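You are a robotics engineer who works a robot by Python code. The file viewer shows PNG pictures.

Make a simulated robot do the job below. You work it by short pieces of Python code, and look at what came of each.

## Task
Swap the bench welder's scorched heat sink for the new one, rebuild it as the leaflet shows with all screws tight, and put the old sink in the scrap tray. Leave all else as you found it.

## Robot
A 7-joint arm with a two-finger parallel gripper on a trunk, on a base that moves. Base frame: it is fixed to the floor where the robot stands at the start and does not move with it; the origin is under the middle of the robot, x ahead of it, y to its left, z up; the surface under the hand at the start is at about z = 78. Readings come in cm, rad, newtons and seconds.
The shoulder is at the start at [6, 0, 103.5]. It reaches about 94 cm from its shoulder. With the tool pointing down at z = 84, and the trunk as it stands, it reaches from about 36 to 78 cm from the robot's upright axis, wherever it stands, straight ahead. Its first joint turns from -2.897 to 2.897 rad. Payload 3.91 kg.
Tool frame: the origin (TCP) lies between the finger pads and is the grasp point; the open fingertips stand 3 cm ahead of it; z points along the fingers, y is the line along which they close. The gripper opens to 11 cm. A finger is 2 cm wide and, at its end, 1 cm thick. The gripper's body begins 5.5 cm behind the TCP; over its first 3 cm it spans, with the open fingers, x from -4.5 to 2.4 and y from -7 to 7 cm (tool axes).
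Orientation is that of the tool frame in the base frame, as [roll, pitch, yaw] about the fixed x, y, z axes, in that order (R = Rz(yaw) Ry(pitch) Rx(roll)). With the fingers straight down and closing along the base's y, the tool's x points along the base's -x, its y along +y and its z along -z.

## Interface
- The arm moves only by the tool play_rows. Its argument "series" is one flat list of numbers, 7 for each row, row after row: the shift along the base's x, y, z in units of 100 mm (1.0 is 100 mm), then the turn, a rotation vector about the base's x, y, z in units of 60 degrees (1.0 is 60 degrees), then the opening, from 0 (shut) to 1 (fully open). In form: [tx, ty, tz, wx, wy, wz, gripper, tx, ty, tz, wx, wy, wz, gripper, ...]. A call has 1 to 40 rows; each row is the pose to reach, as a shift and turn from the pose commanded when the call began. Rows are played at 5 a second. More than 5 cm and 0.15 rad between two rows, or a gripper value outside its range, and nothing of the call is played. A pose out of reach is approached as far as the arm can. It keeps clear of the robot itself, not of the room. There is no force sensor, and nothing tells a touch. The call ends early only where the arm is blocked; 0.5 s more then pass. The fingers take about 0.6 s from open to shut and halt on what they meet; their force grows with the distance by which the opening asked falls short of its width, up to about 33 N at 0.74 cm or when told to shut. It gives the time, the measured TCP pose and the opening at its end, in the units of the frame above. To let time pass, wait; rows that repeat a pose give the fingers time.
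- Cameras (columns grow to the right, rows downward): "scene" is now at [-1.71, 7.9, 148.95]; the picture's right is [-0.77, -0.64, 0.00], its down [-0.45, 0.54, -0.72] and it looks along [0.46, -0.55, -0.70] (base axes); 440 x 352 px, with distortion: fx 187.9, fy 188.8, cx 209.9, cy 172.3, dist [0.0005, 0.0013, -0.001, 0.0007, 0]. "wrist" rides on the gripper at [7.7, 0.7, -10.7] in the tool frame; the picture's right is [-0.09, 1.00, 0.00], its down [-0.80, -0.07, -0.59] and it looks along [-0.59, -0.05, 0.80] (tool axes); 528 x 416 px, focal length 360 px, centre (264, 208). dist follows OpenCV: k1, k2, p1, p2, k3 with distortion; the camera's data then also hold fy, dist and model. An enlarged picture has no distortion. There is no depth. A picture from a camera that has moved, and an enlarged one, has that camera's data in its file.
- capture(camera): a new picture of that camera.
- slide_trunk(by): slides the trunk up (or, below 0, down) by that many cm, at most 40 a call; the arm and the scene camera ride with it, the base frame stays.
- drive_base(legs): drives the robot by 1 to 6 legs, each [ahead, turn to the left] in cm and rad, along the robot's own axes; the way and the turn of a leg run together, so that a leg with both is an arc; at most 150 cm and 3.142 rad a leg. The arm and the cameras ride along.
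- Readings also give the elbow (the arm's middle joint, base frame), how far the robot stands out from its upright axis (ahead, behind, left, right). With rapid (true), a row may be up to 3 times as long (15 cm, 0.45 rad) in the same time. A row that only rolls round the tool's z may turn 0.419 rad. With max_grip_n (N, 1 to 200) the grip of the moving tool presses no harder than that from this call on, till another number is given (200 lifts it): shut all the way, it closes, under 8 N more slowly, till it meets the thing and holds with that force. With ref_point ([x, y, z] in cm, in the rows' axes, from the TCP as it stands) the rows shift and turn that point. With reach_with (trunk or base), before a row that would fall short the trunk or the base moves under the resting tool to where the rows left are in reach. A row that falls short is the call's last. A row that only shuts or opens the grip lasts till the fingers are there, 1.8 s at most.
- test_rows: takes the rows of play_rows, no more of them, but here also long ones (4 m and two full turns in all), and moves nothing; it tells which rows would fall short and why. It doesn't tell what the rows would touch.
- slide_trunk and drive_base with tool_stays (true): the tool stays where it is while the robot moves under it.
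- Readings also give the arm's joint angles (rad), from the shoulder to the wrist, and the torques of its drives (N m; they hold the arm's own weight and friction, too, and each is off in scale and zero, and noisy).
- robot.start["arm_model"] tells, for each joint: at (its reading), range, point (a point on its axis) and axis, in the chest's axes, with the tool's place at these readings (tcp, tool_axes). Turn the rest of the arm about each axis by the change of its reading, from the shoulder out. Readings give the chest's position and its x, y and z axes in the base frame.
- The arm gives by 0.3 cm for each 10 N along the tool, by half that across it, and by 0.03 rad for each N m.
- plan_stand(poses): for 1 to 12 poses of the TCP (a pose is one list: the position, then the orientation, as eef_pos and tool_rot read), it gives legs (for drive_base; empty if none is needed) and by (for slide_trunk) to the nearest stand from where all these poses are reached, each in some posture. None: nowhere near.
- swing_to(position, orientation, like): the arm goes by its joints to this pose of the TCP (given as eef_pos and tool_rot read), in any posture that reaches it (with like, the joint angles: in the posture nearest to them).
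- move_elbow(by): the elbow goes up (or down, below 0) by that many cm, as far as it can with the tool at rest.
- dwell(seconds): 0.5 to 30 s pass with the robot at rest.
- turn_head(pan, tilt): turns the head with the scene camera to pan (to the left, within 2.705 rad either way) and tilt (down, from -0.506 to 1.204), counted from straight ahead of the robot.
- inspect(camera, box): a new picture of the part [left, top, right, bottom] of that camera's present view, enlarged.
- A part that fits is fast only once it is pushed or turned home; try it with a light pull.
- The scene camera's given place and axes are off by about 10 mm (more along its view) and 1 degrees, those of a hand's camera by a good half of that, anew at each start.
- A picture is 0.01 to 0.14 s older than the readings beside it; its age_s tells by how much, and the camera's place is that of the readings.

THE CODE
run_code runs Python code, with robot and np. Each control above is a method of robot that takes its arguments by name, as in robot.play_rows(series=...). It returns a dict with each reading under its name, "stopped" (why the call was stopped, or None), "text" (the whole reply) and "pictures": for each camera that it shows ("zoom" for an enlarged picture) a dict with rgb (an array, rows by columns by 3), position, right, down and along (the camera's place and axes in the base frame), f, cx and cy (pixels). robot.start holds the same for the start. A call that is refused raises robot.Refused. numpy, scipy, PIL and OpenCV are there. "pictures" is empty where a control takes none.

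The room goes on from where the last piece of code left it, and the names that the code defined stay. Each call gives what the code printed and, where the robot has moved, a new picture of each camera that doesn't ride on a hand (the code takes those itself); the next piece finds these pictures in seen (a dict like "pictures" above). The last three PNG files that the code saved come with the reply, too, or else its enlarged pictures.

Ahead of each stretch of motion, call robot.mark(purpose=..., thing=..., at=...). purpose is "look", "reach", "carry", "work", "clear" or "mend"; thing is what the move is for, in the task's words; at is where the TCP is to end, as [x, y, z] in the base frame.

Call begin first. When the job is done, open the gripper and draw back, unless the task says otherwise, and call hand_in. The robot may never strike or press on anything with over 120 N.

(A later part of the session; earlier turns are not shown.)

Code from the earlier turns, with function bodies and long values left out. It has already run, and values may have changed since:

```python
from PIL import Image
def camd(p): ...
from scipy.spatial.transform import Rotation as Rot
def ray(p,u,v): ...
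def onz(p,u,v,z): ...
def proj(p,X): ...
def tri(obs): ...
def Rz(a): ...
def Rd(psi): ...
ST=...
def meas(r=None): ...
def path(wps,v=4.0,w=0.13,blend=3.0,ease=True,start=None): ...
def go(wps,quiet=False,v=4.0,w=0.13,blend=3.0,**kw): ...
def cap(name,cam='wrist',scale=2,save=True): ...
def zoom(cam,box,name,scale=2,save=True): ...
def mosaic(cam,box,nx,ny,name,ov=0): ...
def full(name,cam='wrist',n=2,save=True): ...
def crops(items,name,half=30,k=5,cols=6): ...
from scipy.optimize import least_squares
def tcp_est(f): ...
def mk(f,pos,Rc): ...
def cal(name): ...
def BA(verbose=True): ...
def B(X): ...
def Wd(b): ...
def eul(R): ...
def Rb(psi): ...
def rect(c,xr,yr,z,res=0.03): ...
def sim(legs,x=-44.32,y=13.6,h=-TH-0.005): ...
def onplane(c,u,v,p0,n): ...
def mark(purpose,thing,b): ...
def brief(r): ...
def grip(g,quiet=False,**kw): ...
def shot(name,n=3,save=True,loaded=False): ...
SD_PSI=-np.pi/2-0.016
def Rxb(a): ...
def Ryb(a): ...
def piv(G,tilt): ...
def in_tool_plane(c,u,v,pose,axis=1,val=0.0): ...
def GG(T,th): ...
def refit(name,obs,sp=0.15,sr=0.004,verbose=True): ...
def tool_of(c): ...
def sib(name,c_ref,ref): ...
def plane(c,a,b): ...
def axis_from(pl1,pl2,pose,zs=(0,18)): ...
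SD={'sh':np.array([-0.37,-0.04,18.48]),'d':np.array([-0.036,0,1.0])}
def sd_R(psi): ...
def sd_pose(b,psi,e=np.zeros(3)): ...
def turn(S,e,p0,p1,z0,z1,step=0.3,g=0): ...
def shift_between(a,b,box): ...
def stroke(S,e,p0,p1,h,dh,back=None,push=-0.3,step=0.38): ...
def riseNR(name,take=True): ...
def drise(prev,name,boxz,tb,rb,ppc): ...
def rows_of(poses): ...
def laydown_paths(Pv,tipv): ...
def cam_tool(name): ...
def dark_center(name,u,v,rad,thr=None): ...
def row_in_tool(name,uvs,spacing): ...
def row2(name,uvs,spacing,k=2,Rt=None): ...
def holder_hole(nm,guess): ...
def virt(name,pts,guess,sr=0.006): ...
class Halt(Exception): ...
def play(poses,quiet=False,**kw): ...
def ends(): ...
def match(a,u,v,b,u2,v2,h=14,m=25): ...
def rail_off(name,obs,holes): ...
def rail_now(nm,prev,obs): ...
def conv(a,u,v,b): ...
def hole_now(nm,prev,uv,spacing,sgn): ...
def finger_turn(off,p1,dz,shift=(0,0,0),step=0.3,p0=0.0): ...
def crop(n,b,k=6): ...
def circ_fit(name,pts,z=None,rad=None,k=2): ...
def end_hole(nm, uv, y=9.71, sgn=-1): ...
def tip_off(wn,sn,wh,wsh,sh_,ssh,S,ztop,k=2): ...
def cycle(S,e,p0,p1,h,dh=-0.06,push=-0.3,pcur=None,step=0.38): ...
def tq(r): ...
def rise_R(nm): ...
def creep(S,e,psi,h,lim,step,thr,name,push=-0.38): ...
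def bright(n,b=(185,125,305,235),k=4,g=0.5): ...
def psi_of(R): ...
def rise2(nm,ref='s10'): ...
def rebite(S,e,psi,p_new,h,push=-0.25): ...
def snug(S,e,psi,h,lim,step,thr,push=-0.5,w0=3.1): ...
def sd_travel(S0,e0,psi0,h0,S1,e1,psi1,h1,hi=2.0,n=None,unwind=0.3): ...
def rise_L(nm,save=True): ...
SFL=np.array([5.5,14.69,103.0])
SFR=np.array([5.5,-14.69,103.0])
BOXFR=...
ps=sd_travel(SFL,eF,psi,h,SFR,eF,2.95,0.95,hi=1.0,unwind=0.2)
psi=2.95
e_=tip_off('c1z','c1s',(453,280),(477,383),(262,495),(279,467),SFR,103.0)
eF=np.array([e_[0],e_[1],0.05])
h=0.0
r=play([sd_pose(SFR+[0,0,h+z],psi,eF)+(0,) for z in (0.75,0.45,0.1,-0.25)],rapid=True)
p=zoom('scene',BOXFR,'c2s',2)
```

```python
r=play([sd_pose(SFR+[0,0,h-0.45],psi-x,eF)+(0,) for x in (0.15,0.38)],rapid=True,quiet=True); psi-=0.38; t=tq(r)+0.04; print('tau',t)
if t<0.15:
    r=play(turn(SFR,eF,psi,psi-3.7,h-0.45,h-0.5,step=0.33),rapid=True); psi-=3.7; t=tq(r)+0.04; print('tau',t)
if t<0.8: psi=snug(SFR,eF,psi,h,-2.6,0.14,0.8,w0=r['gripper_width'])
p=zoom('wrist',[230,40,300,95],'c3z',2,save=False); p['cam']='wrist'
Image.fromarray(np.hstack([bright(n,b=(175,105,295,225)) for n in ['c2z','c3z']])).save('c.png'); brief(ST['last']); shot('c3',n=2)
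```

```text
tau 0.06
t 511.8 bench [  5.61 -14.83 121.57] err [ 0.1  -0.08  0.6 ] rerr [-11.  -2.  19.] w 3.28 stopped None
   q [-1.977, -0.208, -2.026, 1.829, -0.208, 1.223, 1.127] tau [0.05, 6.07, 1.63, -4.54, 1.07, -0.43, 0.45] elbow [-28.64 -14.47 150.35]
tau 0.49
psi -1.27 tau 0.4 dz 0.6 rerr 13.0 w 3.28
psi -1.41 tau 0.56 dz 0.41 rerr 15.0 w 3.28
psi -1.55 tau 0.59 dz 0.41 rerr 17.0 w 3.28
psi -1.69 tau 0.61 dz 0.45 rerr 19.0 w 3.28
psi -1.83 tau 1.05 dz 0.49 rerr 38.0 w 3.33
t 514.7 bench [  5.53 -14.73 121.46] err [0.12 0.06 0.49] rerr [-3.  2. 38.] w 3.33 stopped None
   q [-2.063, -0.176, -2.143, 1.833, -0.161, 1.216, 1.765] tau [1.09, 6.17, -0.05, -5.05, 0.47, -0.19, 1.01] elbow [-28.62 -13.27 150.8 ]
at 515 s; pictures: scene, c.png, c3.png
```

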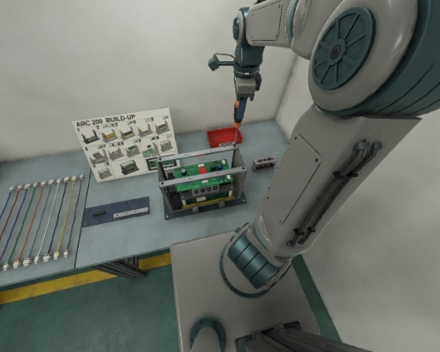

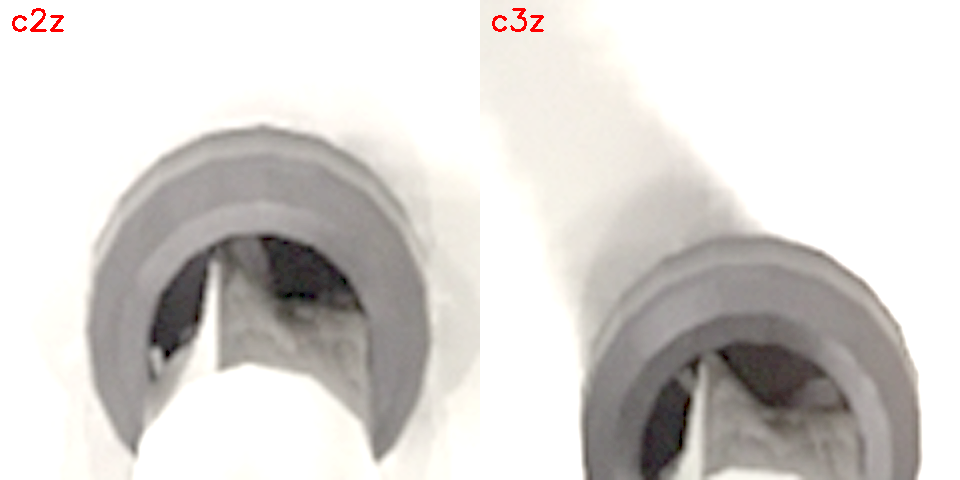

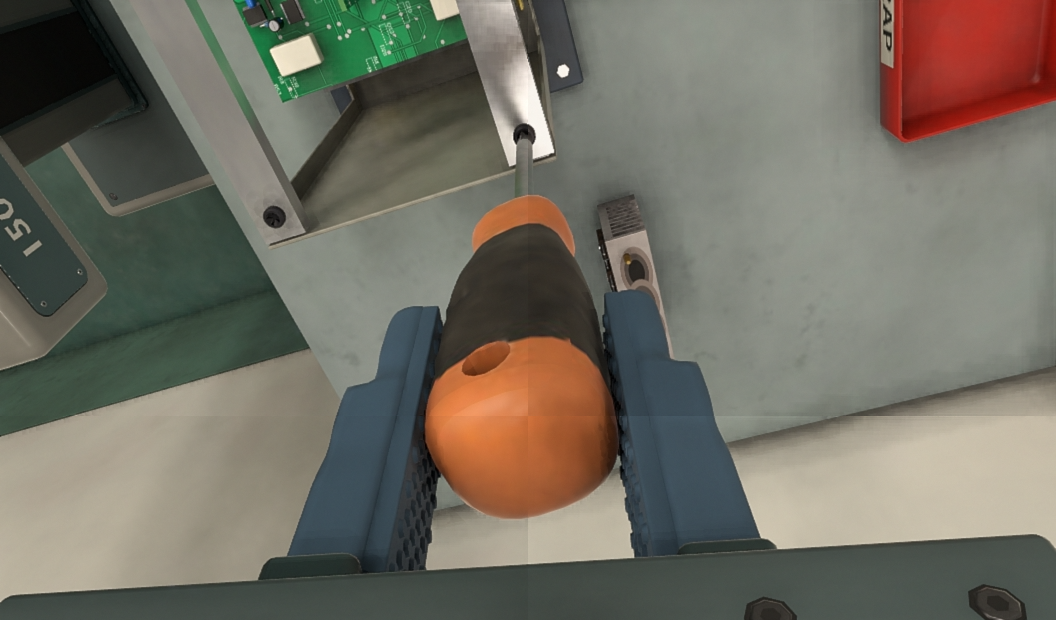

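```python
def laydown2(Pv,tipv,zend=79.9):
    L=np.linalg.norm(tipv-Pv); dl=np.arctan2(Pv[0]-tipv[0],tipv[2]-Pv[2]); a0=np.radians(45); a1=np.arcsin((zend-77.9)/L); t0=np.pi/2-a0-dl
    def P(T,al,tilt):
        R=Rxb(-tilt)@Rb(SD_PSI); G=np.array(T)+L*np.array([0,np.cos(al),np.sin(al)]); return Wd(G)-R@Pv,R
    T=np.array([17.1,-26.9,77.9])
    w1=[P([15,-15,107.5],a0+0.5*t0,0.5*t0)+(0,),P(T+[0,1,17],a0,t0)+(0,),P(T+[0,0,1.0],a0,t0)+(0,3)]
    w2=[P(T,a0,t0)+(0,1.0)]+[P(T+[0,0.4*f,0],a0+(a1-a0)*f,t0*(1-f))+(0,1.2) for f in np.linspace(0,1,7)[1:]]
    return w1,w2
w1,w2=laydown2(np.array([0.15,0,1.6]),np.array([-0.15,0,18.78]))
pre=[sd_pose(SFR+[0,0,-0.25],psi+0.17,eF)+(0,),sd_pose(SFR+[0,0,0.4],psi+0.17,eF)+(0,)]
w0=[sd_pose(SFR+[0,0,3.5],psi+0.2,eF)+(0,2.5)]
ps=pre+path(w0+w1,blend=5,start=pre[-1])
ps2=path(w2,blend=0.5,w=0.08,start=ps[-1])
print(len(ps),len(ps2)); print(robot.test_rows(series=rows_of((ps+ps2)[:40]))['text'][:600])
for q in ps[::2]+ps2[::3]: print(np.round(B(q[0]),1),np.round(B(q[0]+q[1]@np.array([-0.15,0,18.78])),1),np.round(B(q[0]+q[1]@np.array([7.7,0.7,-10.7])),1))
print([ (j['range'] if isinstance(j,dict) else j) for j in (robot.start['arm_model']['joints'] if 'joints' in robot.start['arm_model'] else [])])
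```

```text
18 13
every row is in reach
[  5.4 -14.8 121.2] [  5.5 -14.9 102.4] [  6.8  -7.2 131.9]
[  5.4 -14.8 122.6] [  5.5 -14.9 103.9] [  6.7  -7.2 133.3]
[  8.3 -12.7 124.9] [  8.3 -15.  106.3] [  9.4  -3.8 134.7]
[ 13.9  -9.  123.9] [ 13.8 -15.9 106.5] [ 14.7   2.  131.2]
[ 15.9  -9.8 118.1] [ 15.9 -19.6 102.1] [ 16.7   2.3 123.3]
[ 16.8 -12.  110.7] [ 16.7 -24.3  96.6] [ 17.6   0.9 113.8]
[ 17.1 -13.  104.5] [ 17.1 -26.1  91.1] [ 17.9  -0.  106.8]
[ 17.1 -13.3  98.7] [ 17.1 -26.5  85.3] [ 17.9  -0.4 101.1]
[ 17.1 -13.7  93.2] [ 17.1 -26.8  79.8] [17.9 -0.7 95.6]
[ 17.1 -13.7  92. ] [ 17.1 -26.9  78.6] [17.9 -0.8 94.4]
[ 17.1 -12.3  89.7] [ 17.1 -23.2  74.3] [17.9  0.1 94. ]
[ 17.1 -10.8  87. ] [ 17.1 -18.   69.6] [17.9  0.4 94. ]
[17.1 -9.9 83.9] [ 17.1 -13.1  65.4] [17.9 -0.6 93.2]
[17.1 -9.6 81.5] [17.1 -9.7 62.7] [17.9 -1.9 92.2]
[]
at 515 s; pictures: scene
```

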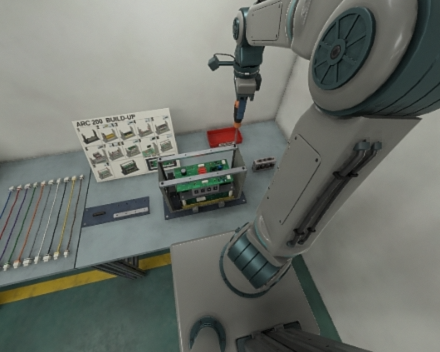

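```python
am=robot.start['arm_model']; print(am if len(str(am))<2500 else str(am)[:2500]); print({k:v for k,v in ST['last'].items() if k not in('text','pictures')})
```

```text
{'at': [-0.45483, -0.21084, 0.06912, 1.96088, 0.01484, 1.39103, 0.51958], 'range': [[-2.86234, 2.86234], [-1.46608, 2.05949], [-2.56563, 2.56563], [0.03491, 2.56563], [-2.86234, 2.86234], [-2.00713, 2.00713], [-3.00197, 3.00197]], 'point': [[6.0, -0.01, -15.99], [6.0, -0.01, 0.01], [3.86, -1.06, 11.15], [2.05, -1.65, 37.95], [12.18, 4.2, 39.67], [32.5, 15.83, 35.41], [32.5, 15.83, 28.41]], 'axis': [[0.0, 0.0001, -1.0], [-0.4393, 0.8983, 0.0001], [-0.188, -0.092, 0.9779], [-0.4988, 0.8666, -0.0143], [0.854, 0.4886, -0.1788], [-0.4966, 0.868, 0.0002], [-0.0001, 0.0002, -1.0]], 'slides': [False, False, False, False, False, False, False], 'tcp': [32.5, 15.84, 14.91], 'tool_axes': [[-1.0, -0.0001, 0.0001], [-0.0001, 1.0, 0.0002], [-0.0001, 0.0002, -1.0]]}
{'stopped': None, 'clock': 514.7, 'eef_pos': [39.32, -41.72, 121.46], 'tool_rot': [3.14, 0.003, 1.051], 'gripper_width': 3.33, 'joint angles': [-2.063, -0.176, -2.143, 1.833, -0.161, 1.216, 1.765], 'joint torques': [1.09, 6.17, -0.05, -5.05, 0.47, -0.19, 1.01], 'elbow': [7.11, -30.29, 150.8], "joints allow a turn about the tool's z of": [1.222, -5.76], 'trunk travel left (down, up)': [-58.0, 3.0], 'robot x, y, heading': [-3.45, -20.77, -0.297], 'stands out': [52.9, 25.4, 25.8, 25.8], 'chest position': [-3.38, -20.42, 113.56], 'chest axes': [[0.9566, -0.2913, 0.0006], [0.2913, 0.9566, -0.0001], [-0.0005, 0.0003, 1.0]], 'head pan, tilt': [-0.201, 0.977]}
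at 515 s; pictures: none, as the robot has not moved
```

```python
def fk(q,r=None):
    r=r or ST['last']; C=np.array(r['chest position'],float); A=np.array(r['chest axes'],float).T
    R=np.eye(3); t=np.zeros(3); pts=[]
    for i in range(7):
        a=np.array(am['axis'][i]); a=a/np.linalg.norm(a); p=np.array(am['point'][i]); pts.append(C+A@(R@p+t))
        Ri=Rot.from_rotvec(a*(q[i]-am['at'][i])).as_matrix(); t=R@(p-Ri@p)+t; R=R@Ri
    return C+A@(R@np.array(am['tcp'])+t),A@R@np.array(am['tool_axes']).T,np.array(pts)
def ik(p,R,like,w=0.02):
    lo,hi=np.array(am['range']).T
    def res(q):
        pp,RR,_=fk(q); return np.concatenate([pp-p,30*Rot.from_matrix(RR@R.T).as_rotvec(),w*(q-like)])
    return least_squares(res,np.clip(like,lo+1e-3,hi-1e-3),bounds=(lo,hi)).x
q0=np.array(ST['last']['joint angles']); print(B(fk(q0)[0]),B(fk(q0)[2][3]))
pl,Rl=sd_pose(SFR+[0,0,5.0],psi+0.2,eF); ql=ik(pl,Rl,q0); print('lifted',np.round(ql,2))
tipv=np.array([-0.15,0,18.78])
for tgt in [w1[0],(w1[0][0]+[0,0,3],w1[0][1])]:
    qt=ik(tgt[0],tgt[1],np.array([-0.2,0.5,-0.1,1.5,0.4,1.2,1.2])); print('target',B(tgt[0]),np.round(qt,2),'elbow',B(fk(qt)[2][3]))
    for s in np.linspace(0,1,9):
        p_,R_,pts=fk(ql+(qt-ql)*s); print(round(s,2),np.round(B(p_),1),'tip',np.round(B(p_+R_@tipv),1),'elbow',np.round(B(pts[3]),1))
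```

```text
[  5.46 -14.7  121.51] [-28.66 -13.02 150.63]
lifted [-2.02 -0.14 -2.12  1.72 -0.12  1.35  1.56]
target [ 15.    -7.83 124.86] [-0.4   0.35 -0.36  1.47 -0.27  1.37  1.7 ] elbow [-19.93  -1.72 148.02]
0.0 [  5.4 -14.8 126.5] tip [  5.5 -14.9 107.7] elbow [-29.5 -12.  150.9]
0.12 [  5.5 -14.  129.8] tip [  6.9 -15.4 111.1] elbow [-31.1 -10.  151.4]
0.25 [  5.9 -12.8 132.1] tip [  8.1 -15.6 113.7] elbow [-31.8  -7.7 151.6]
0.38 [  6.6 -11.3 133.5] tip [  9.3 -15.6 115.4] elbow [-31.5  -5.4 151.5]
0.5 [  7.8  -9.8 133.6] tip [ 10.5 -15.4 115.9] elbow [-30.4  -3.2 151.2]
0.62 [  9.4  -8.6 132.6] tip [ 11.8 -15.1 115.2] elbow [-28.4  -1.6 150.7]
0.75 [ 11.3  -7.8 130.7] tip [ 13.  -15.  113.4] elbow [-25.9  -0.7 150. ]
0.88 [ 13.2  -7.5 128. ] tip [ 14.1 -15.  110.7] elbow [-22.9  -0.7 149.1]
1.0 [ 15.   -7.8 124.9] tip [ 15.  -15.  107.5] elbow [-19.9  -1.7 148. ]
target [ 15.    -7.83 127.86] [-0.39  0.34 -0.35  1.39 -0.27  1.45  1.68] elbow [-20.14  -1.95 148.15]
0.0 [  5.4 -14.8 126.5] tip [  5.5 -14.9 107.7] elbow [-29.5 -12.  150.9]
0.12 [  5.5 -14.  130.1] tip [  6.9 -15.5 111.4] elbow [-31.1 -10.1 151.4]
0.25 [  5.8 -12.9 132.8] tip [  8.1 -15.7 114.4] elbow [-31.8  -7.8 151.6]
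0.38 [  6.5 -11.4 134.5] tip [  9.2 -15.6 116.4] elbow [-31.5  -5.5 151.5]
0.5 [  7.6  -9.8 135. ] tip [ 10.3 -15.4 117.2] elbow [-30.4  -3.4 151.2]
0.62 [  9.2  -8.6 134.4] tip [ 11.6 -15.1 116.9] elbow [-28.5  -1.8 150.7]
0.75 [ 11.1  -7.7 132.8] tip [ 12.8 -14.9 115.5] elbow [-26.   -0.9 150. ]
0.88 [ 13.1  -7.5 130.5] tip [ 14.  -14.9 113.3] elbow [-23.1  -0.9 149.2]
1.0 [ 15.   -7.8 127.9] tip [ 15.  -15.  110.5] elbow [-20.1  -2.  148.2]
at 515 s; pictures: none, as the robot has not moved
```

```python
mark('carry','screwdriver back to its place',[17.1,-9.6,81.5])
r=play(pre+path([sd_pose(SFR+[0,0,4.5],psi+0.2,eF)+(0,2.5)],start=pre[-1]),rapid=True)
tp,tR=w1[0][0],w1[0][1]
r=robot.swing_to(position=[float(x) for x in tp],orientation=[float(x) for x in eul(tR)],like=[-0.3,0.35,-0.25,1.47,-0.3,1.37,1.7])
ST['last']=r
if r['stopped']: print(r['text']); raise Halt('swing')
ST['p'],ST['R']=tp.copy(),tR; brief(r)
ps=path(w1[1:],blend=5); print(robot.test_rows(series=rows_of(ps+path(w2,blend=0.5,w=0.08,start=ps[-1])))['text'][:200])
r=play(ps)
shot('c4',n=2)
```

```text
t 516.0 bench [  5.54 -14.91 126.09] err [ 0.11 -0.13  0.12] rerr [ 1.  0. -0.] w 3.3 stopped None
   q [-2.026, -0.138, -2.121, 1.728, -0.12, 1.34, 1.562] tau [-0.36, 7.5, 1.62, -8.24, -0.1, 0.01, 0.03] elbow [-29.39 -11.86 150.48]
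Traceback (most recent call last):
  File "code164", line 4, in <module>
    r=robot.swing_to(position=[float(x) for x in tp],orientation=[float(x) for x in eul(tR)],like=[-0.3,0.35,-0.25,1.47,-0.3,1.37,1.7])
Refused: it found no way there; nothing moved
at 516 s; pictures: scene
```

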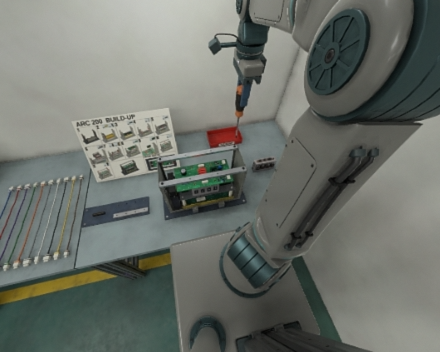

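```python
q0=np.array(ST['last']['joint angles'])
cands=[(w1[0][0]+[0,0,4],w1[0][1]),(Wd([16,-9,128]),Rxb(-0.15)@Rb(SD_PSI)),(Wd([17,-10,124]),Rb(SD_PSI))]
done=False
for tp,tR in cands:
    for like in ([-0.2,0.5,-0.1,1.5,0.0,1.2,1.4],[-0.6,0.4,-0.5,1.5,0.0,1.2,1.4]):
        qt=ik(tp,tR,np.array(like))
        tips=np.array([B(fk(q0+(qt-q0)*s)[0]+fk(q0+(qt-q0)*s)[1]@tipv) for s in np.linspace(0,1,11)])
        if ((tips[:,0]<9)&(tips[:,2]<106)).any(): print('skip'); continue
        try:
            r=robot.swing_to(position=[float(x) for x in tp],orientation=[float(x) for x in eul(tR)],like=[float(x) for x in qt]); done=True; break
        except robot.Refused as e: print(B(tp),np.round(qt,2),e)
    if done: break
if done:
    ST['last']=r
    if r['stopped']: print(r['text']); ST['p'],ST['R']=meas(r)
    else: ST['p'],ST['R']=tp.copy(),tR
    brief(r)
```

```text
[ 15.    -7.83 128.86] [-0.3   0.33 -0.23  1.37 -0.31  1.49  1.7 ] it found no way there; nothing moved
[ 15.    -7.83 128.86] [-0.59  0.38 -0.65  1.37 -0.16  1.46  1.58] it found no way there; nothing moved
[ 16.  -9. 128.] [-0.17  0.35 -0.21  1.33 -0.08  1.47  1.57] it found no way there; nothing moved
[ 16.  -9. 128.] [-0.43  0.39 -0.6   1.33  0.07  1.47  1.46] it found no way there; nothing moved
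[ 17. -10. 124.] [-0.07  0.38 -0.19  1.39  0.07  1.38  1.47] it found no way there; nothing moved
[ 17. -10. 124.] [-0.32  0.42 -0.55  1.39  0.22  1.4   1.36] it found no way there; nothing moved
at 516 s; pictures: scene
```

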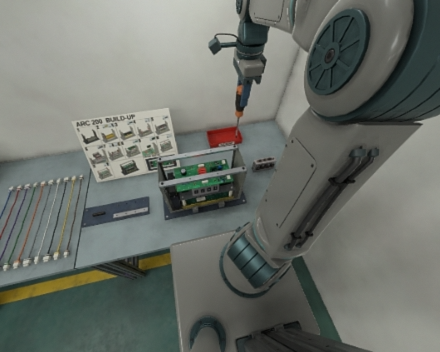

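```python
def ik3(p,R,like,q3):
    lo,hi=np.array(am['range']).T
    def res(q):
        pp,RR,_=fk(q); return np.concatenate([pp-p,30*Rot.from_matrix(RR@R.T).as_rotvec(),[20*(q[2]-q3)],0.01*(q-like)])
    s=least_squares(res,np.clip(like,lo+1e-3,hi-1e-3),bounds=(lo,hi)); return s.x,np.linalg.norm(s.fun[:7])
def clearance(q):
    p,R,pts=fk(q); P=np.array([B(x) for x in pts[1:]]); S=np.vstack([np.linspace(P[i],P[i+1],12) for i in range(len(P)-1)])
    d=np.maximum(np.maximum(np.array([-7,-16,77])-S,S-np.array([7,16,103.1])),0); return np.linalg.norm(d,axis=1).min(),S[:,1].min()
for name,(tp,tR) in [('mid',w1[0][:2]),('tip down',w2[0][:2]),('flat',w2[-1][:2])]:
    like=np.array([-2.3,-0.9,-2.2,1.6,-0.8,1.0,1.8])
    for q3 in (-2.5,-2.2,-1.9,-1.6,-1.3):
        q,e=ik3(tp,tR,like,q3); like=q; print(name,np.round(q,2),round(e,2),'elbow',np.round(B(fk(q)[2][3]),0),'axis gap to welder, min y',np.round(clearance(q),1))
print('ref',clearance(np.array([-0.442,1.138,-0.695,1.702,1.059,0.733,0.745])))
```

```text
mid [-2.81 -0.39 -2.5   1.47 -0.6   1.49  1.96] 0.0 elbow [-18. -10. 148.] axis gap to welder, min y [ 30.3 -10.4]
mid [-2.62 -0.47 -2.2   1.47 -0.73  1.57  2.06] 0.0 elbow [-17. -14. 146.] axis gap to welder, min y [ 30.3 -13.7]
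mid [-2.48 -0.6  -1.9   1.47 -0.89  1.69  2.17] 0.0 elbow [-15. -18. 144.] axis gap to welder, min y [ 30.  -17.9]
mid [-2.43 -0.81 -1.6   1.47 -1.1   1.88  2.3 ] 0.0 elbow [-12. -22. 140.] axis gap to welder, min y [ 28.7 -22.2]
mid [-2.39 -0.98 -1.37  1.52 -1.26  2.01  2.39] 2.1 elbow [-10. -25. 135.] axis gap to welder, min y [ 26.6 -25.4]
tip down [-2.83 -1.02 -2.5   1.71 -1.4   1.36  2.67] 0.0 elbow [ -2. -15. 131.] axis gap to welder, min y [ 10.1 -15.3]
tip down [-2.65 -1.19 -2.2   1.71 -1.6   1.6   2.68] 0.0 elbow [ -2. -21. 126.] axis gap to welder, min y [  9.8 -21.4]
tip down [-2.51 -1.43 -1.9   1.71 -1.85  1.9   2.63] 0.0 elbow [ -3. -26. 117.] axis gap to welder, min y [  8.3 -26.2]
tip down [-2.47 -1.47 -1.8   1.74 -1.88  1.97  2.6 ] 4.58 elbow [ -4. -28. 117.] axis gap to welder, min y [  9.2 -27.7]
tip down [-2.43 -1.47 -1.72  1.77 -1.87  2.    2.58] 9.75 elbow [ -4. -29. 117.] axis gap to welder, min y [  9.8 -28.6]
flat [-2.63 -1.11 -2.5   1.7  -1.    0.69  2.27] 0.0 elbow [ -3. -22. 128.] axis gap to welder, min y [  7.9 -22.2]
flat [-2.45 -1.29 -2.2   1.7  -1.31  0.93  2.42] 0.0 elbow [ -5. -28. 122.] axis gap to welder, min y [  6.8 -28.2]
flat [-2.33 -1.47 -1.96  1.71 -1.52  1.17  2.46] 1.38 elbow [ -7. -32. 116.] axis gap to welder, min y [  5.3 -31.9]
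flat [-2.3  -1.47 -1.89  1.74 -1.53  1.24  2.47] 6.6 elbow [ -7. -33. 116.] axis gap to welder, min y [  6.5 -32.7]
flat [-2.28 -1.47 -1.82  1.77 -1.53  1.3   2.48] 11.85 elbow [ -8. -33. 117.] axis gap to welder, min y [  7.9 -33.4]
ref (np.float64(7.999412053297153), np.float64(-9.581996074821202))
at 516 s; pictures: none, as the robot has not moved
```

```python
r=go([(Wd([10,-12.5,130.5]),Rxb(-0.1)@Rb(SD_PSI),0)])
q0=np.array(ST['last']['joint angles']); done=False
for tp,tR in [w1[0][:2],(Wd([15,-9,129]),Rxb(-0.25)@Rb(SD_PSI))]:
    qt=ik(tp,tR,np.array([-0.2,0.5,-0.1,1.5,0.0,1.2,1.4]))
    try:
        r=robot.swing_to(position=[float(x) for x in tp],orientation=[float(x) for x in eul(tR)],like=[float(x) for x in qt]); done=True; break
    except robot.Refused as e: print(B(tp),np.round(qt,2),e)
if done:
    ST['last']=r
    if r['stopped']: print(r['text']); ST['p'],ST['R']=meas(r)
    else: ST['p'],ST['R']=tp.copy(),tR
    brief(r)
```

```text
t 517.1 bench [ 10.03 -12.54 130.63] err [ 0.03 -0.04  0.13] rerr [ 3. -5. -4.] w 3.3 stopped None
   q [-2.25, -0.293, -2.096, 1.477, -0.351, 1.529, 1.747] tau [0.49, 11.23, 2.8, -8.26, -0.05, -0.03, -0.07] elbow [-25.08 -15.16 149.13]
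[ 15.    -7.83 124.86] [-0.31  0.34 -0.24  1.47 -0.31  1.38  1.74] it found no way there; nothing moved
[ 15.  -9. 129.] [-0.22  0.32 -0.22  1.35 -0.18  1.48  1.62] it found no way there; nothing moved
at 517 s; pictures: scene
```

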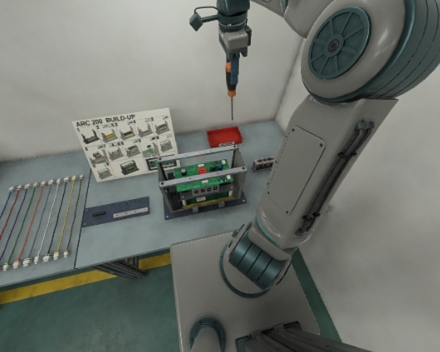

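```python
ps=path(w1,blend=5); tr=robot.test_rows(series=rows_of(ps+path(w2,blend=0.5,w=0.08,start=ps[-1])))['text']; print(tr[:300])
if 'every row' in tr:
    r=play(ps); print(clearance(np.array(r['joint angles'])))
    shot('c4',n=2)
    p=zoom('scene',[150,90,290,200],'c4s',2)
```

```text
every row is in reach
t 520.4 bench [ 17.17 -13.72  92.28] err [ 0.08  0.02 -0.03] rerr [8. 0. 2.] w 3.3 stopped None
   q [-2.637, -1.166, -2.192, 1.719, -1.587, 1.602, 2.67] tau [-0.58, 20.17, 6.58, -3.45, -0.56, 0.9, 0.05] elbow [ -2.6  -21.64 126.6 ]
(np.float64(10.03791752285321), np.float64(-21.50357848833164))
at 520 s; pictures: scene, c4.png, c4s.png
```

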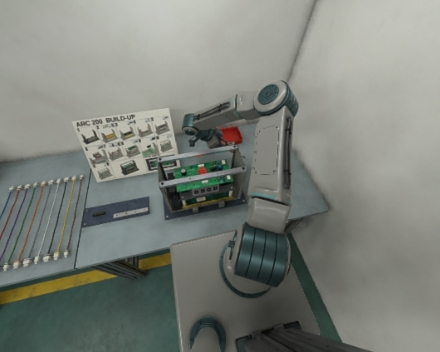

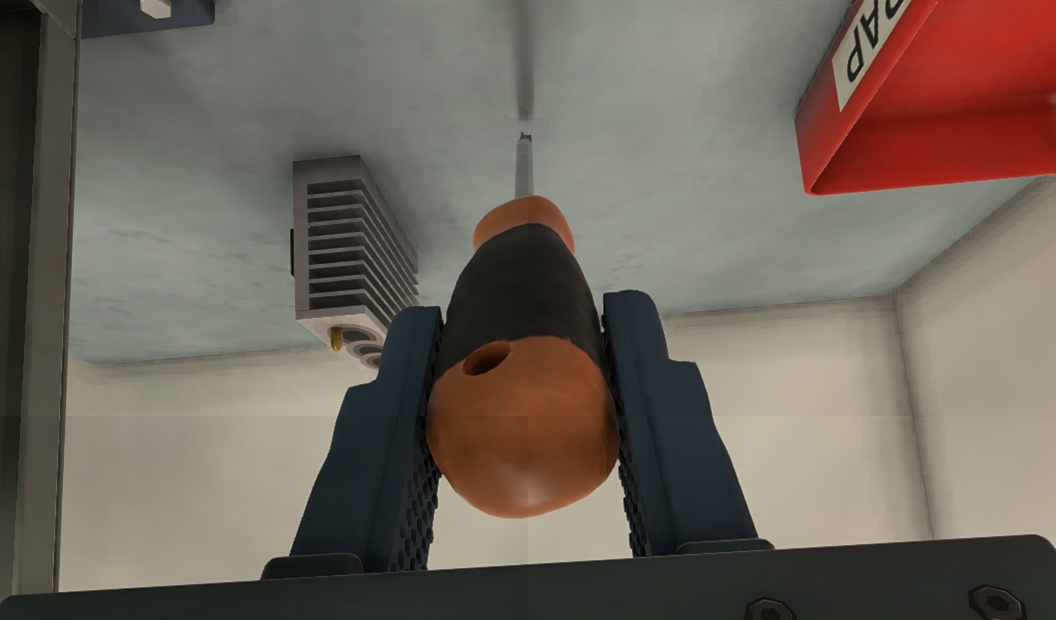

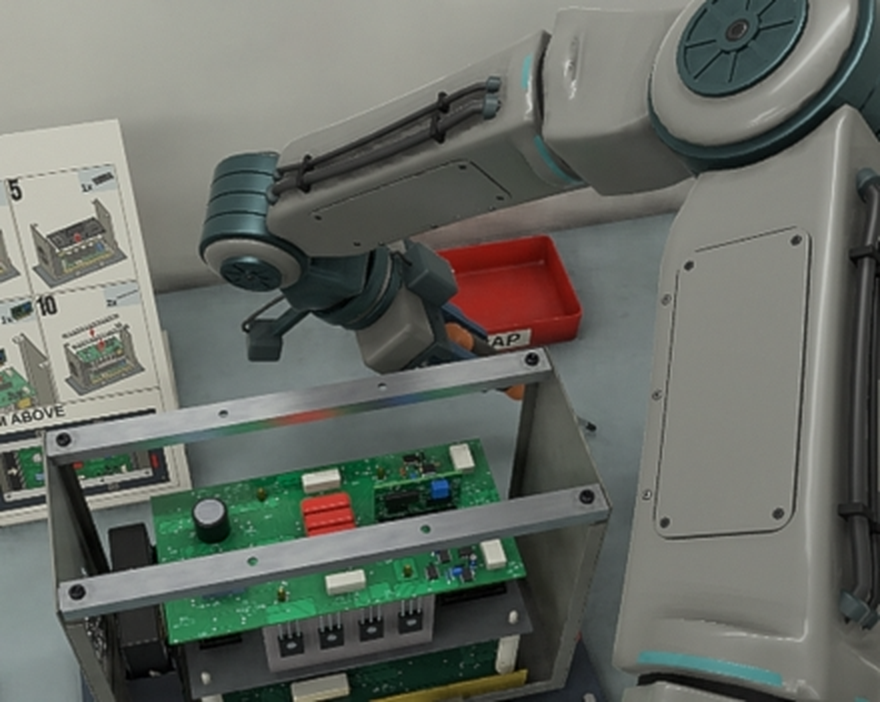

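```python
ps2=path(w2,blend=0.5,w=0.08)
r=play(ps2[:8],max_grip_n=10); gap=clearance(np.array(r['joint angles'])); print(gap)
qf,_=ik3(ps2[-1][0],ps2[-1][1],np.array(r['joint angles']),r['joint angles'][2]); print('predicted',clearance(qf))
shot('c5',n=2)
if clearance(qf)[0]>6.5 and r['gripper_width']>3.0:
    r=play(ps2[8:]); print(clearance(np.array(r['joint angles'])))
    shot('c6',n=2); p=zoom('scene',[150,90,290,200],'c6s',2)
```

```text
t 522.6 bench [ 17.24 -10.48  86.12] err [ 0.15 -0.04  0.15] rerr [3. 1. 6.] w 3.27 stopped None
   q [-2.478, -1.302, -2.056, 1.723, -1.532, 1.319, 2.59] tau [0.01, 20.52, 8.02, -2.29, -0.22, 0.32, -0.05] elbow [ -4.19 -27.23 121.99]
(np.float64(8.867809820605673), np.float64(-27.097880291951604))
predicted (np.float64(5.697107553637198), np.float64(-30.636430600739413))
at 523 s; pictures: scene, c5.png
```

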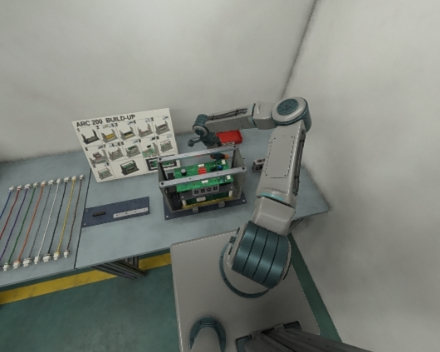

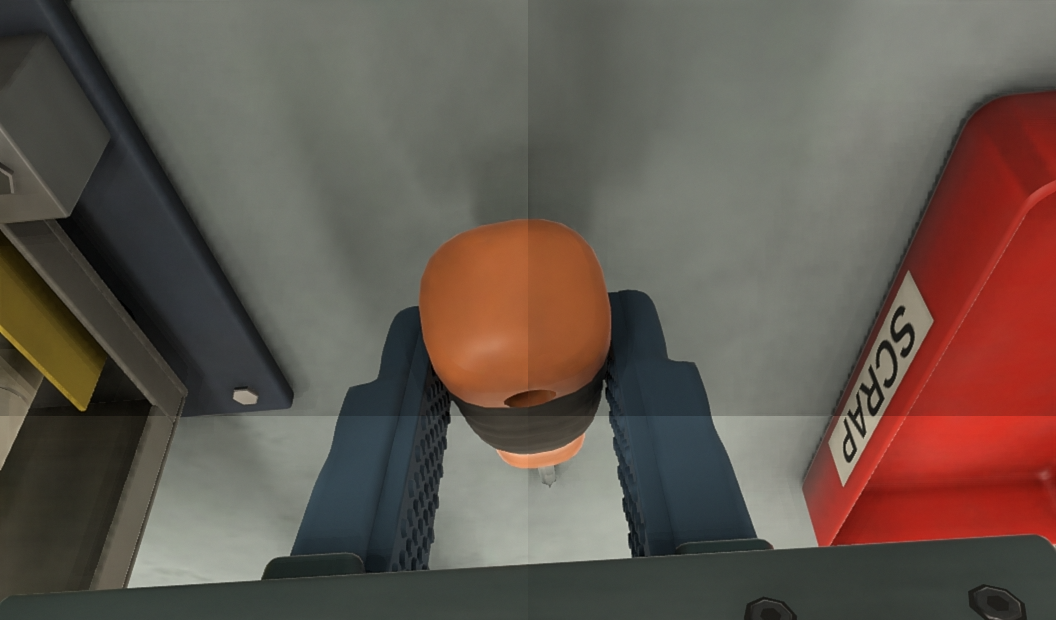

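```python
r=robot.move_elbow(by=7.0); ST['last']=r; brief(r); print(r['text'][:200])
qf,_=ik3(ps2[-1][0],ps2[-1][1],np.array(r['joint angles']),r['joint angles'][2]+0.12); print('predicted',clearance(qf))
if clearance(qf)[0]>6.5 and not r['stopped']:
    r=play(ps2[8:]); print(clearance(np.array(r['joint angles'])))
    shot('c6',n=2); p=zoom('scene',[150,90,290,200],'c6s',2)
```

```text
t 523.5 bench [ 17.27 -10.42  86.12] err [0.17 0.02 0.15] rerr [4. 0. 2.] w 3.26 stopped None
   q [-2.634, -1.105, -2.344, 1.723, -1.307, 1.056, 2.548] tau [1.42, 19.98, 5.87, -4.07, -0.19, 0.51, -0.05] elbow [ -3.41 -21.67 128.5 ]
clock: 523.5
eef_pos: [51.81, -41.05, 86.12]
tool_rot: [3.137, 0.308, 1.258]
gripper_width: 3.26
joint angles: [-2.634, -1.105, -2.344, 1.723, -1.307, 1.056, 2.548]
joint torques: [1.42, 19.98, 5.87, 
predicted (np.float64(6.878650145985341), np.float64(-27.771077814776877))
t 524.9 bench [17.14 -9.63 81.68] err [ 0.04 -0.05  0.18] rerr [ 1. -0. -3.] w 3.15 stopped None
   q [-2.461, -1.264, -2.225, 1.7, -1.281, 0.909, 2.403] tau [0.53, 20.82, 7.64, -2.54, -0.21, -0.22, -0.15] elbow [ -4.75 -27.85 122.93]
(np.float64(6.994586701857154), np.float64(-27.75595962651889))
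at 525 s; pictures: scene, c6.png, c6s.png
```

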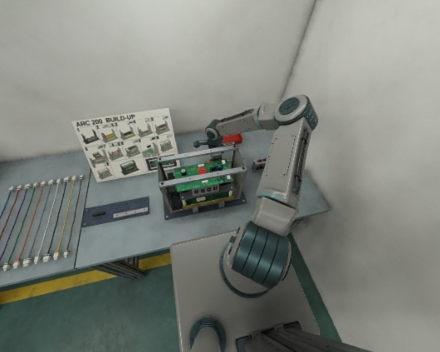

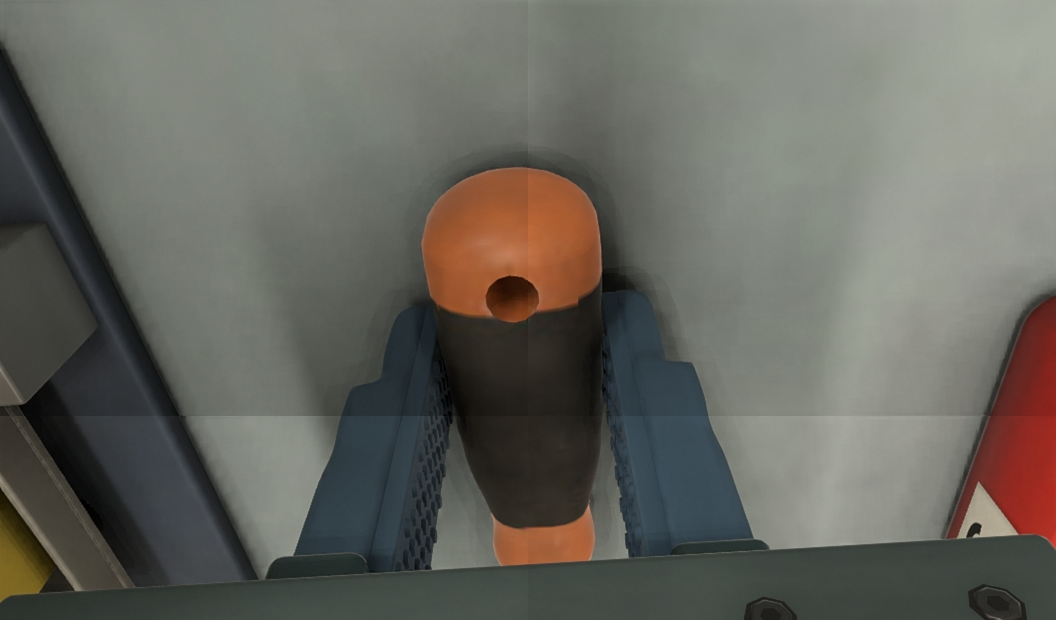

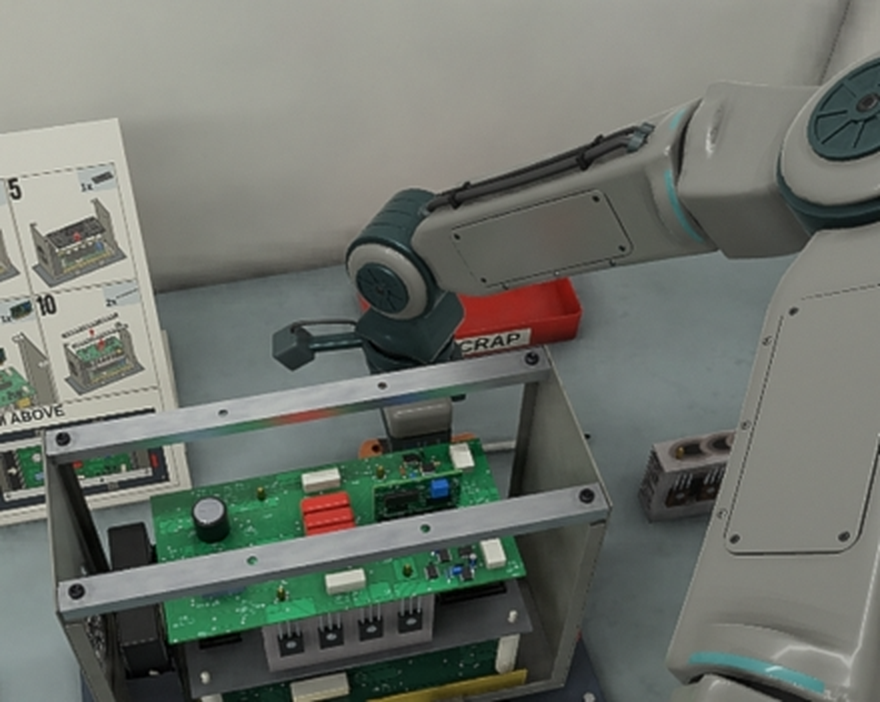

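```python
mark('clear','screwdriver',[16,-12,112])
p0=ST['p'].copy()
ps=[(p0+[0,0,-0.15],ST['R'],0.33),(p0+[0,0,-0.15],ST['R'],0.46)]
ps+=path([(p0+[0,0,8],None,0.46),(Wd([16,-12,113]),Rb(-np.pi/2),0.39)],start=ps[-1],blend=3)
r=play(ps); print(clearance(np.array(r['joint angles'])))
shot('c7',n=3)
q0=np.array(r['joint angles'])
for z in (98,105,112):
    tp,tR=Wd([8.55,-33.45,z]),Rb(-np.pi/2); qt=ik(tp,tR,np.array([0.3,0.6,-0.1,1.9,0.1,0.7,1.0])); print(z,np.round(qt,2),B(fk(qt)[2][3]))
    print([tuple(np.round(B(fk(q0+(qt-q0)*s)[0])).astype(int).tolist()) for s in np.linspace(0,1,7)])
```

```text
t 527.9 bench [ 15.83 -11.97 113.1 ] err [-0.17  0.03  0.1 ] rerr [ 5. -1. -1.] w 4.52 stopped None
   q [-2.208, -0.831, -1.796, 1.642, -0.824, 1.353, 2.11] tau [-0.28, 16.71, 6.83, -5.99, 0.04, 0.11, -0.07] elbow [-15.31 -27.95 138.36]
(np.float64(25.050440222540157), np.float64(-27.701225879804724))
98 [ 0.44  0.63 -0.14  1.79  0.12  0.73  0.93] [-12.72 -18.18 142.04]
[(16, -12, 113), (12, -18, 127), (9, -19, 135), (9, -18, 134), (12, -21, 126), (13, -27, 113), (9, -33, 98)]
105 [ 0.42  0.52 -0.16  1.75  0.1   0.89  0.95] [-15.61 -16.48 144.68]
[(16, -12, 113), (12, -19, 126), (8, -21, 135), (8, -20, 136), (10, -21, 129), (11, -27, 118), (9, -33, 105)]
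112 [ 0.41  0.43 -0.18  1.66  0.08  1.05  0.96] [-18.1  -15.18 146.49]
[(16, -12, 113), (12, -20, 126), (7, -22, 135), (6, -21, 137), (8, -22, 133), (10, -27, 124), (9, -33, 112)]
at 528 s; pictures: scene, c7.png
```

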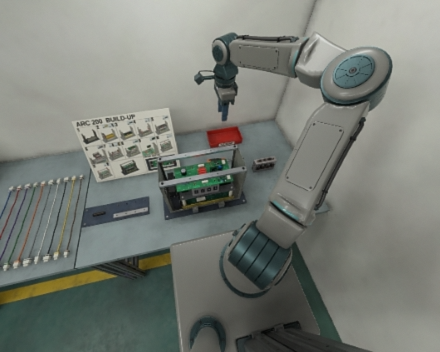

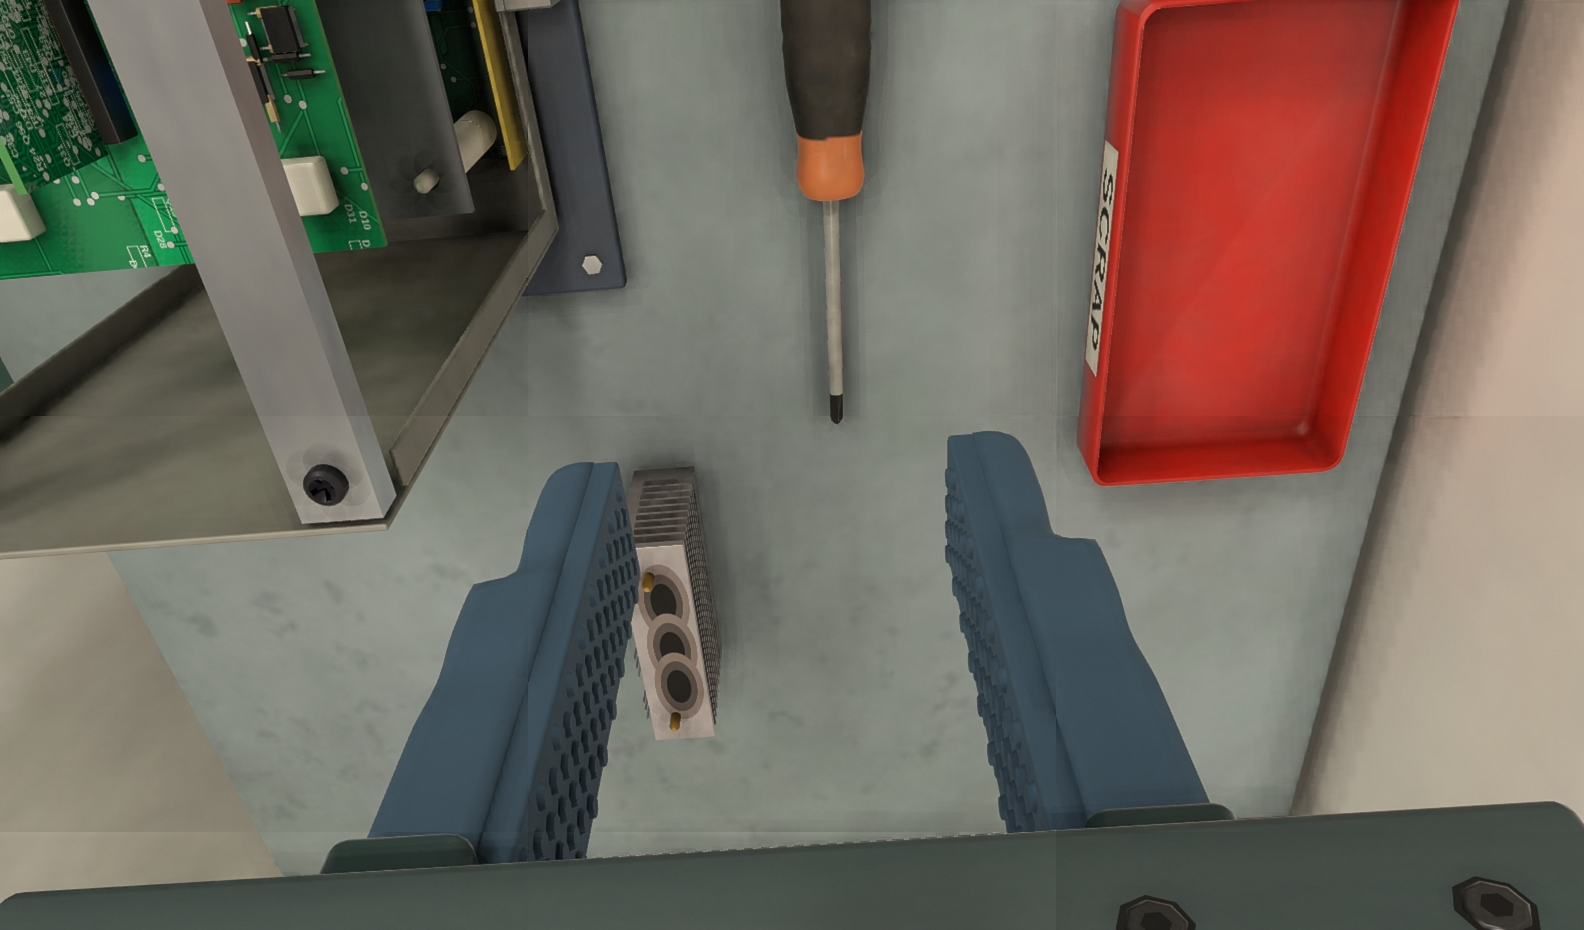

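```python
c=cal('c7'); print('sink top corners',[B(onz(c,u,v,84.55)) for u,v in [(636,545),(683,545),(714,736),(655,740)]])
print('tray',[B(onz(c,u,v,80.5)) for u,v in [(1095,484),(1342,469),(1143,5)]])
mark('reach','old heat sink',[8.55,-33.45,86.3])
done=False
for z in (100,106,112,118):
    tp,tR=Wd([8.55,-33.45,z]),Rb(-np.pi/2); qt=ik(tp,tR,np.array([0.3,0.6,-0.1,1.9,0.1,0.7,1.0]))
    try:
        r=robot.swing_to(position=[float(x) for x in tp],orientation=[float(x) for x in eul(tR)],like=[float(x) for x in qt]); done=True; break
    except robot.Refused as e: print(z,e)
if done:
    ST['last']=r
    if r['stopped']: print(r['text']); ST['p'],ST['R']=meas(r)
    else: ST['p'],ST['R']=tp.copy(),tR
    brief(r); shot('c8',n=2)
```

```text
sink top corners [array([  7.98, -28.14,  84.55]), array([  9.98, -28.31,  84.55]), array([  9.9 , -39.33,  84.55]), array([  6.99, -39.35,  84.55])]
tray [array([ 28.38, -29.19,  80.5 ]), array([ 39.39, -29.37,  80.5 ]), array([ 28.49, -10.15,  80.5 ])]
t 533.8 bench [  8.44 -33.32  99.95] err [-0.11  0.13 -0.05] rerr [-1. -4.  1.] w 4.39 stopped None
   q [0.419, 0.595, -0.166, 1.785, 0.134, 0.768, 0.918] tau [0.15, -18.42, -0.92, -6.36, -0.02, -0.04, -0.02] elbow [-13.41 -17.4  143.01]
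at 534 s; pictures: scene, c8.png
```

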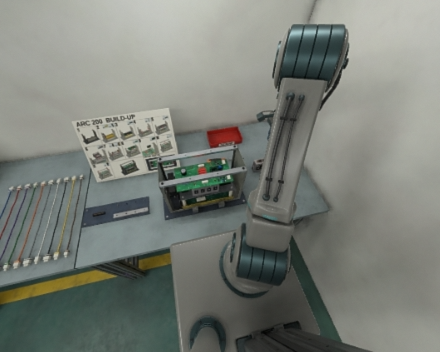

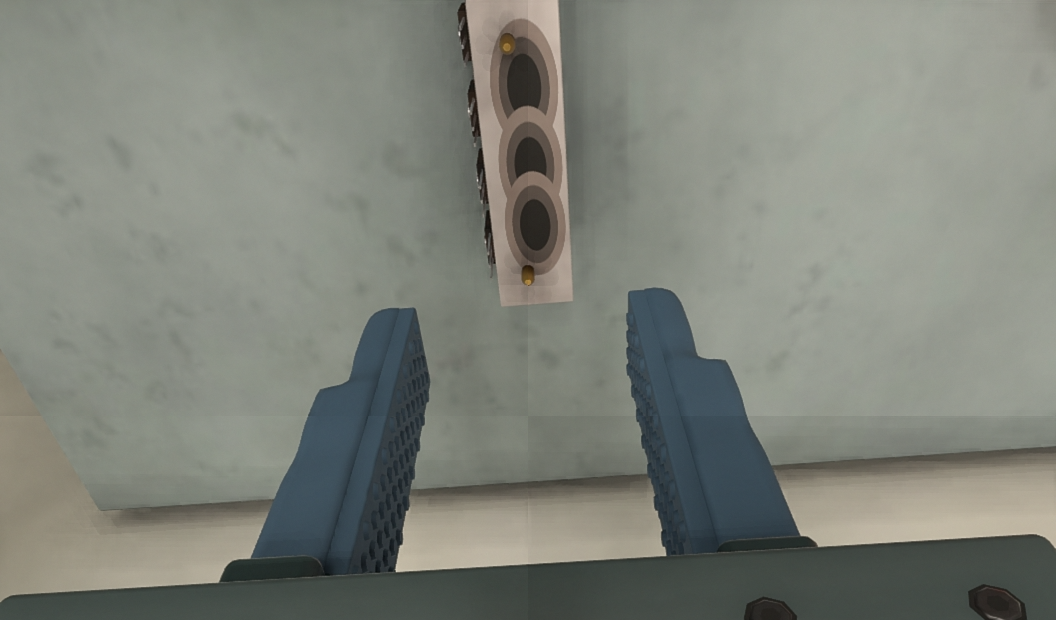

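```python
ct=cam_tool('c8'); pm,Rm=meas(); zt=pm[2]-84.55
Q=np.array([onz(ct,u,v,zt) for u,v in [(501,306),(573,301),(467,0),(559,0)]]); print(np.round(Q,2))
far=(Q[0]+Q[1])/2; near=(Q[2]+Q[3])/2; ax=(near-far)/np.linalg.norm(near-far); cen=far+5.5*ax; yaw=np.arctan2(ax[1],ax[0]); print(cen,yaw)
Rg=ST['R']@Rz(yaw); pg=ST['p']+ST['R']@np.array([cen[0],cen[1],0]); pg[2]=86.3; print(B(pg))
carry=[(pg+[0,0,7],Rg,0),(Wd([32.6,-19.8,93]),Rb(-np.pi/2),0),(Wd([32.6,-19.8,86.6]),Rb(-np.pi/2),0)]
tr=robot.test_rows(series=rows_of([(pg,Rg,0.39)]+carry))['text']; print(tr[:400])
r=go([(pg+[0,0,4],Rg,0.39),(pg,Rg,0.39,2)],blend=1)
shot('c9',n=2)
```

```text
[[-5.72 -1.51 15.4 ]
 [-5.74  1.4  15.4 ]
 [ 5.08 -1.41 15.4 ]
 [ 4.83  1.47 15.4 ]]
[-0.23 -0.01 15.4 ] 0.007516119967133051
[  8.54 -33.68  86.3 ]
every row is in reach
t 535.4 bench [  8.51 -33.7   86.24] err [-0.03 -0.02 -0.06] rerr [-1.  5.  2.] w 4.39 stopped None
   q [0.468, 0.86, -0.108, 1.777, 0.159, 0.517, 0.902] tau [0.5, -20.99, -0.39, -4.71, 0.0, -0.04, -0.03] elbow [ -7.76 -21.13 135.18]
at 535 s; pictures: scene, c9.png
```

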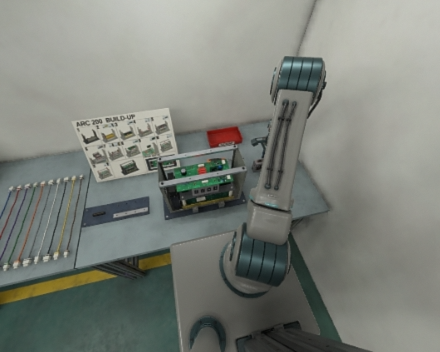

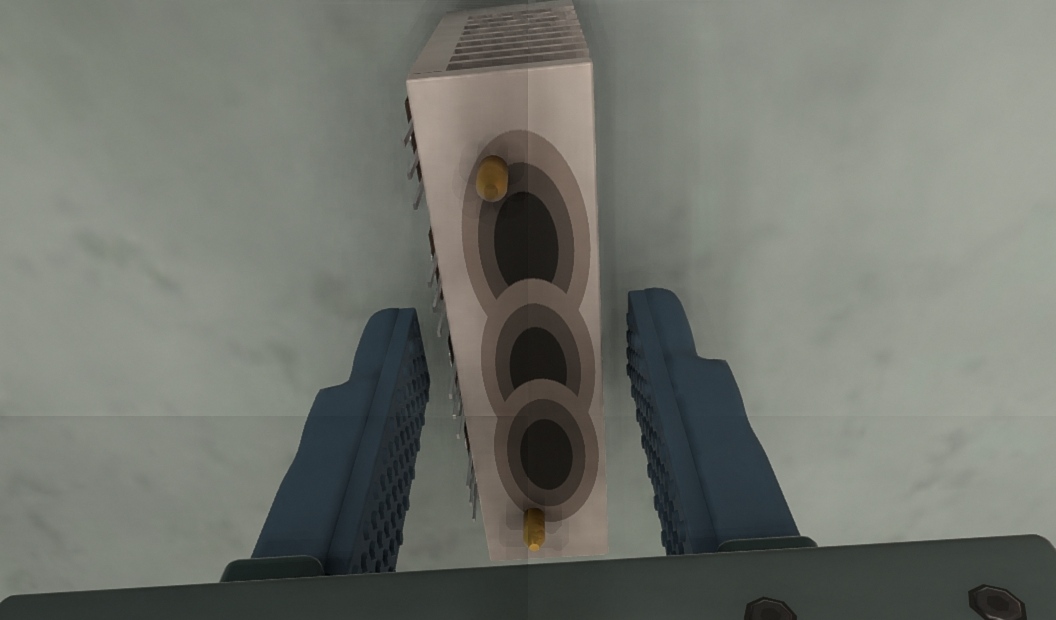

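```python
r=grip(0,max_grip_n=200)
if 2.6<r['gripper_width']<3.1:
    shot('d0',n=2,save=False)
    mark('carry','old heat sink to the scrap tray',[32.6,-19.8,86.6])
    r=go([(pg+[0,0,8],Rg,0,2.2),(Wd([32.6,-19.8,94.5]),Rb(-np.pi/2),0,3.2),(Wd([32.6,-19.8,87.3]),None,0,2)],blend=3)
    shot('d1',n=2); print(match('d0',492,185,'d1',492,185,h=30,m=30),match('d0',534,520,'d1',534,520,h=20,m=15))
    p=zoom('scene',[195,110,255,158],'d1s',2)
```

```text
t 536.0 bench [  8.54 -33.69  86.25] err [ 0.   -0.01 -0.05] rerr [-1.  5.  2.] w 2.84 stopped None
   q [0.466, 0.86, -0.108, 1.775, 0.159, 0.517, 0.902] tau [-0.22, -20.19, -0.86, -5.27, -0.08, 0.16, 0.05] elbow [ -7.76 -21.13 135.18]
t 540.0 bench [ 32.59 -19.99  87.22] err [-0.01 -0.19 -0.08] rerr [-5. -2.  0.] w 2.84 stopped None
   q [0.124, 1.239, -0.159, 0.873, 0.171, 1.035, 1.307] tau [0.21, -28.49, -0.93, -8.28, -0.03, 0.06, -0.05] elbow [  1.24 -11.89 122.32]
(492.0, 185.25, 0.94) (533.75, 520.0, 0.97)
at 540 s; pictures: scene, d1.png, d1s.png
```

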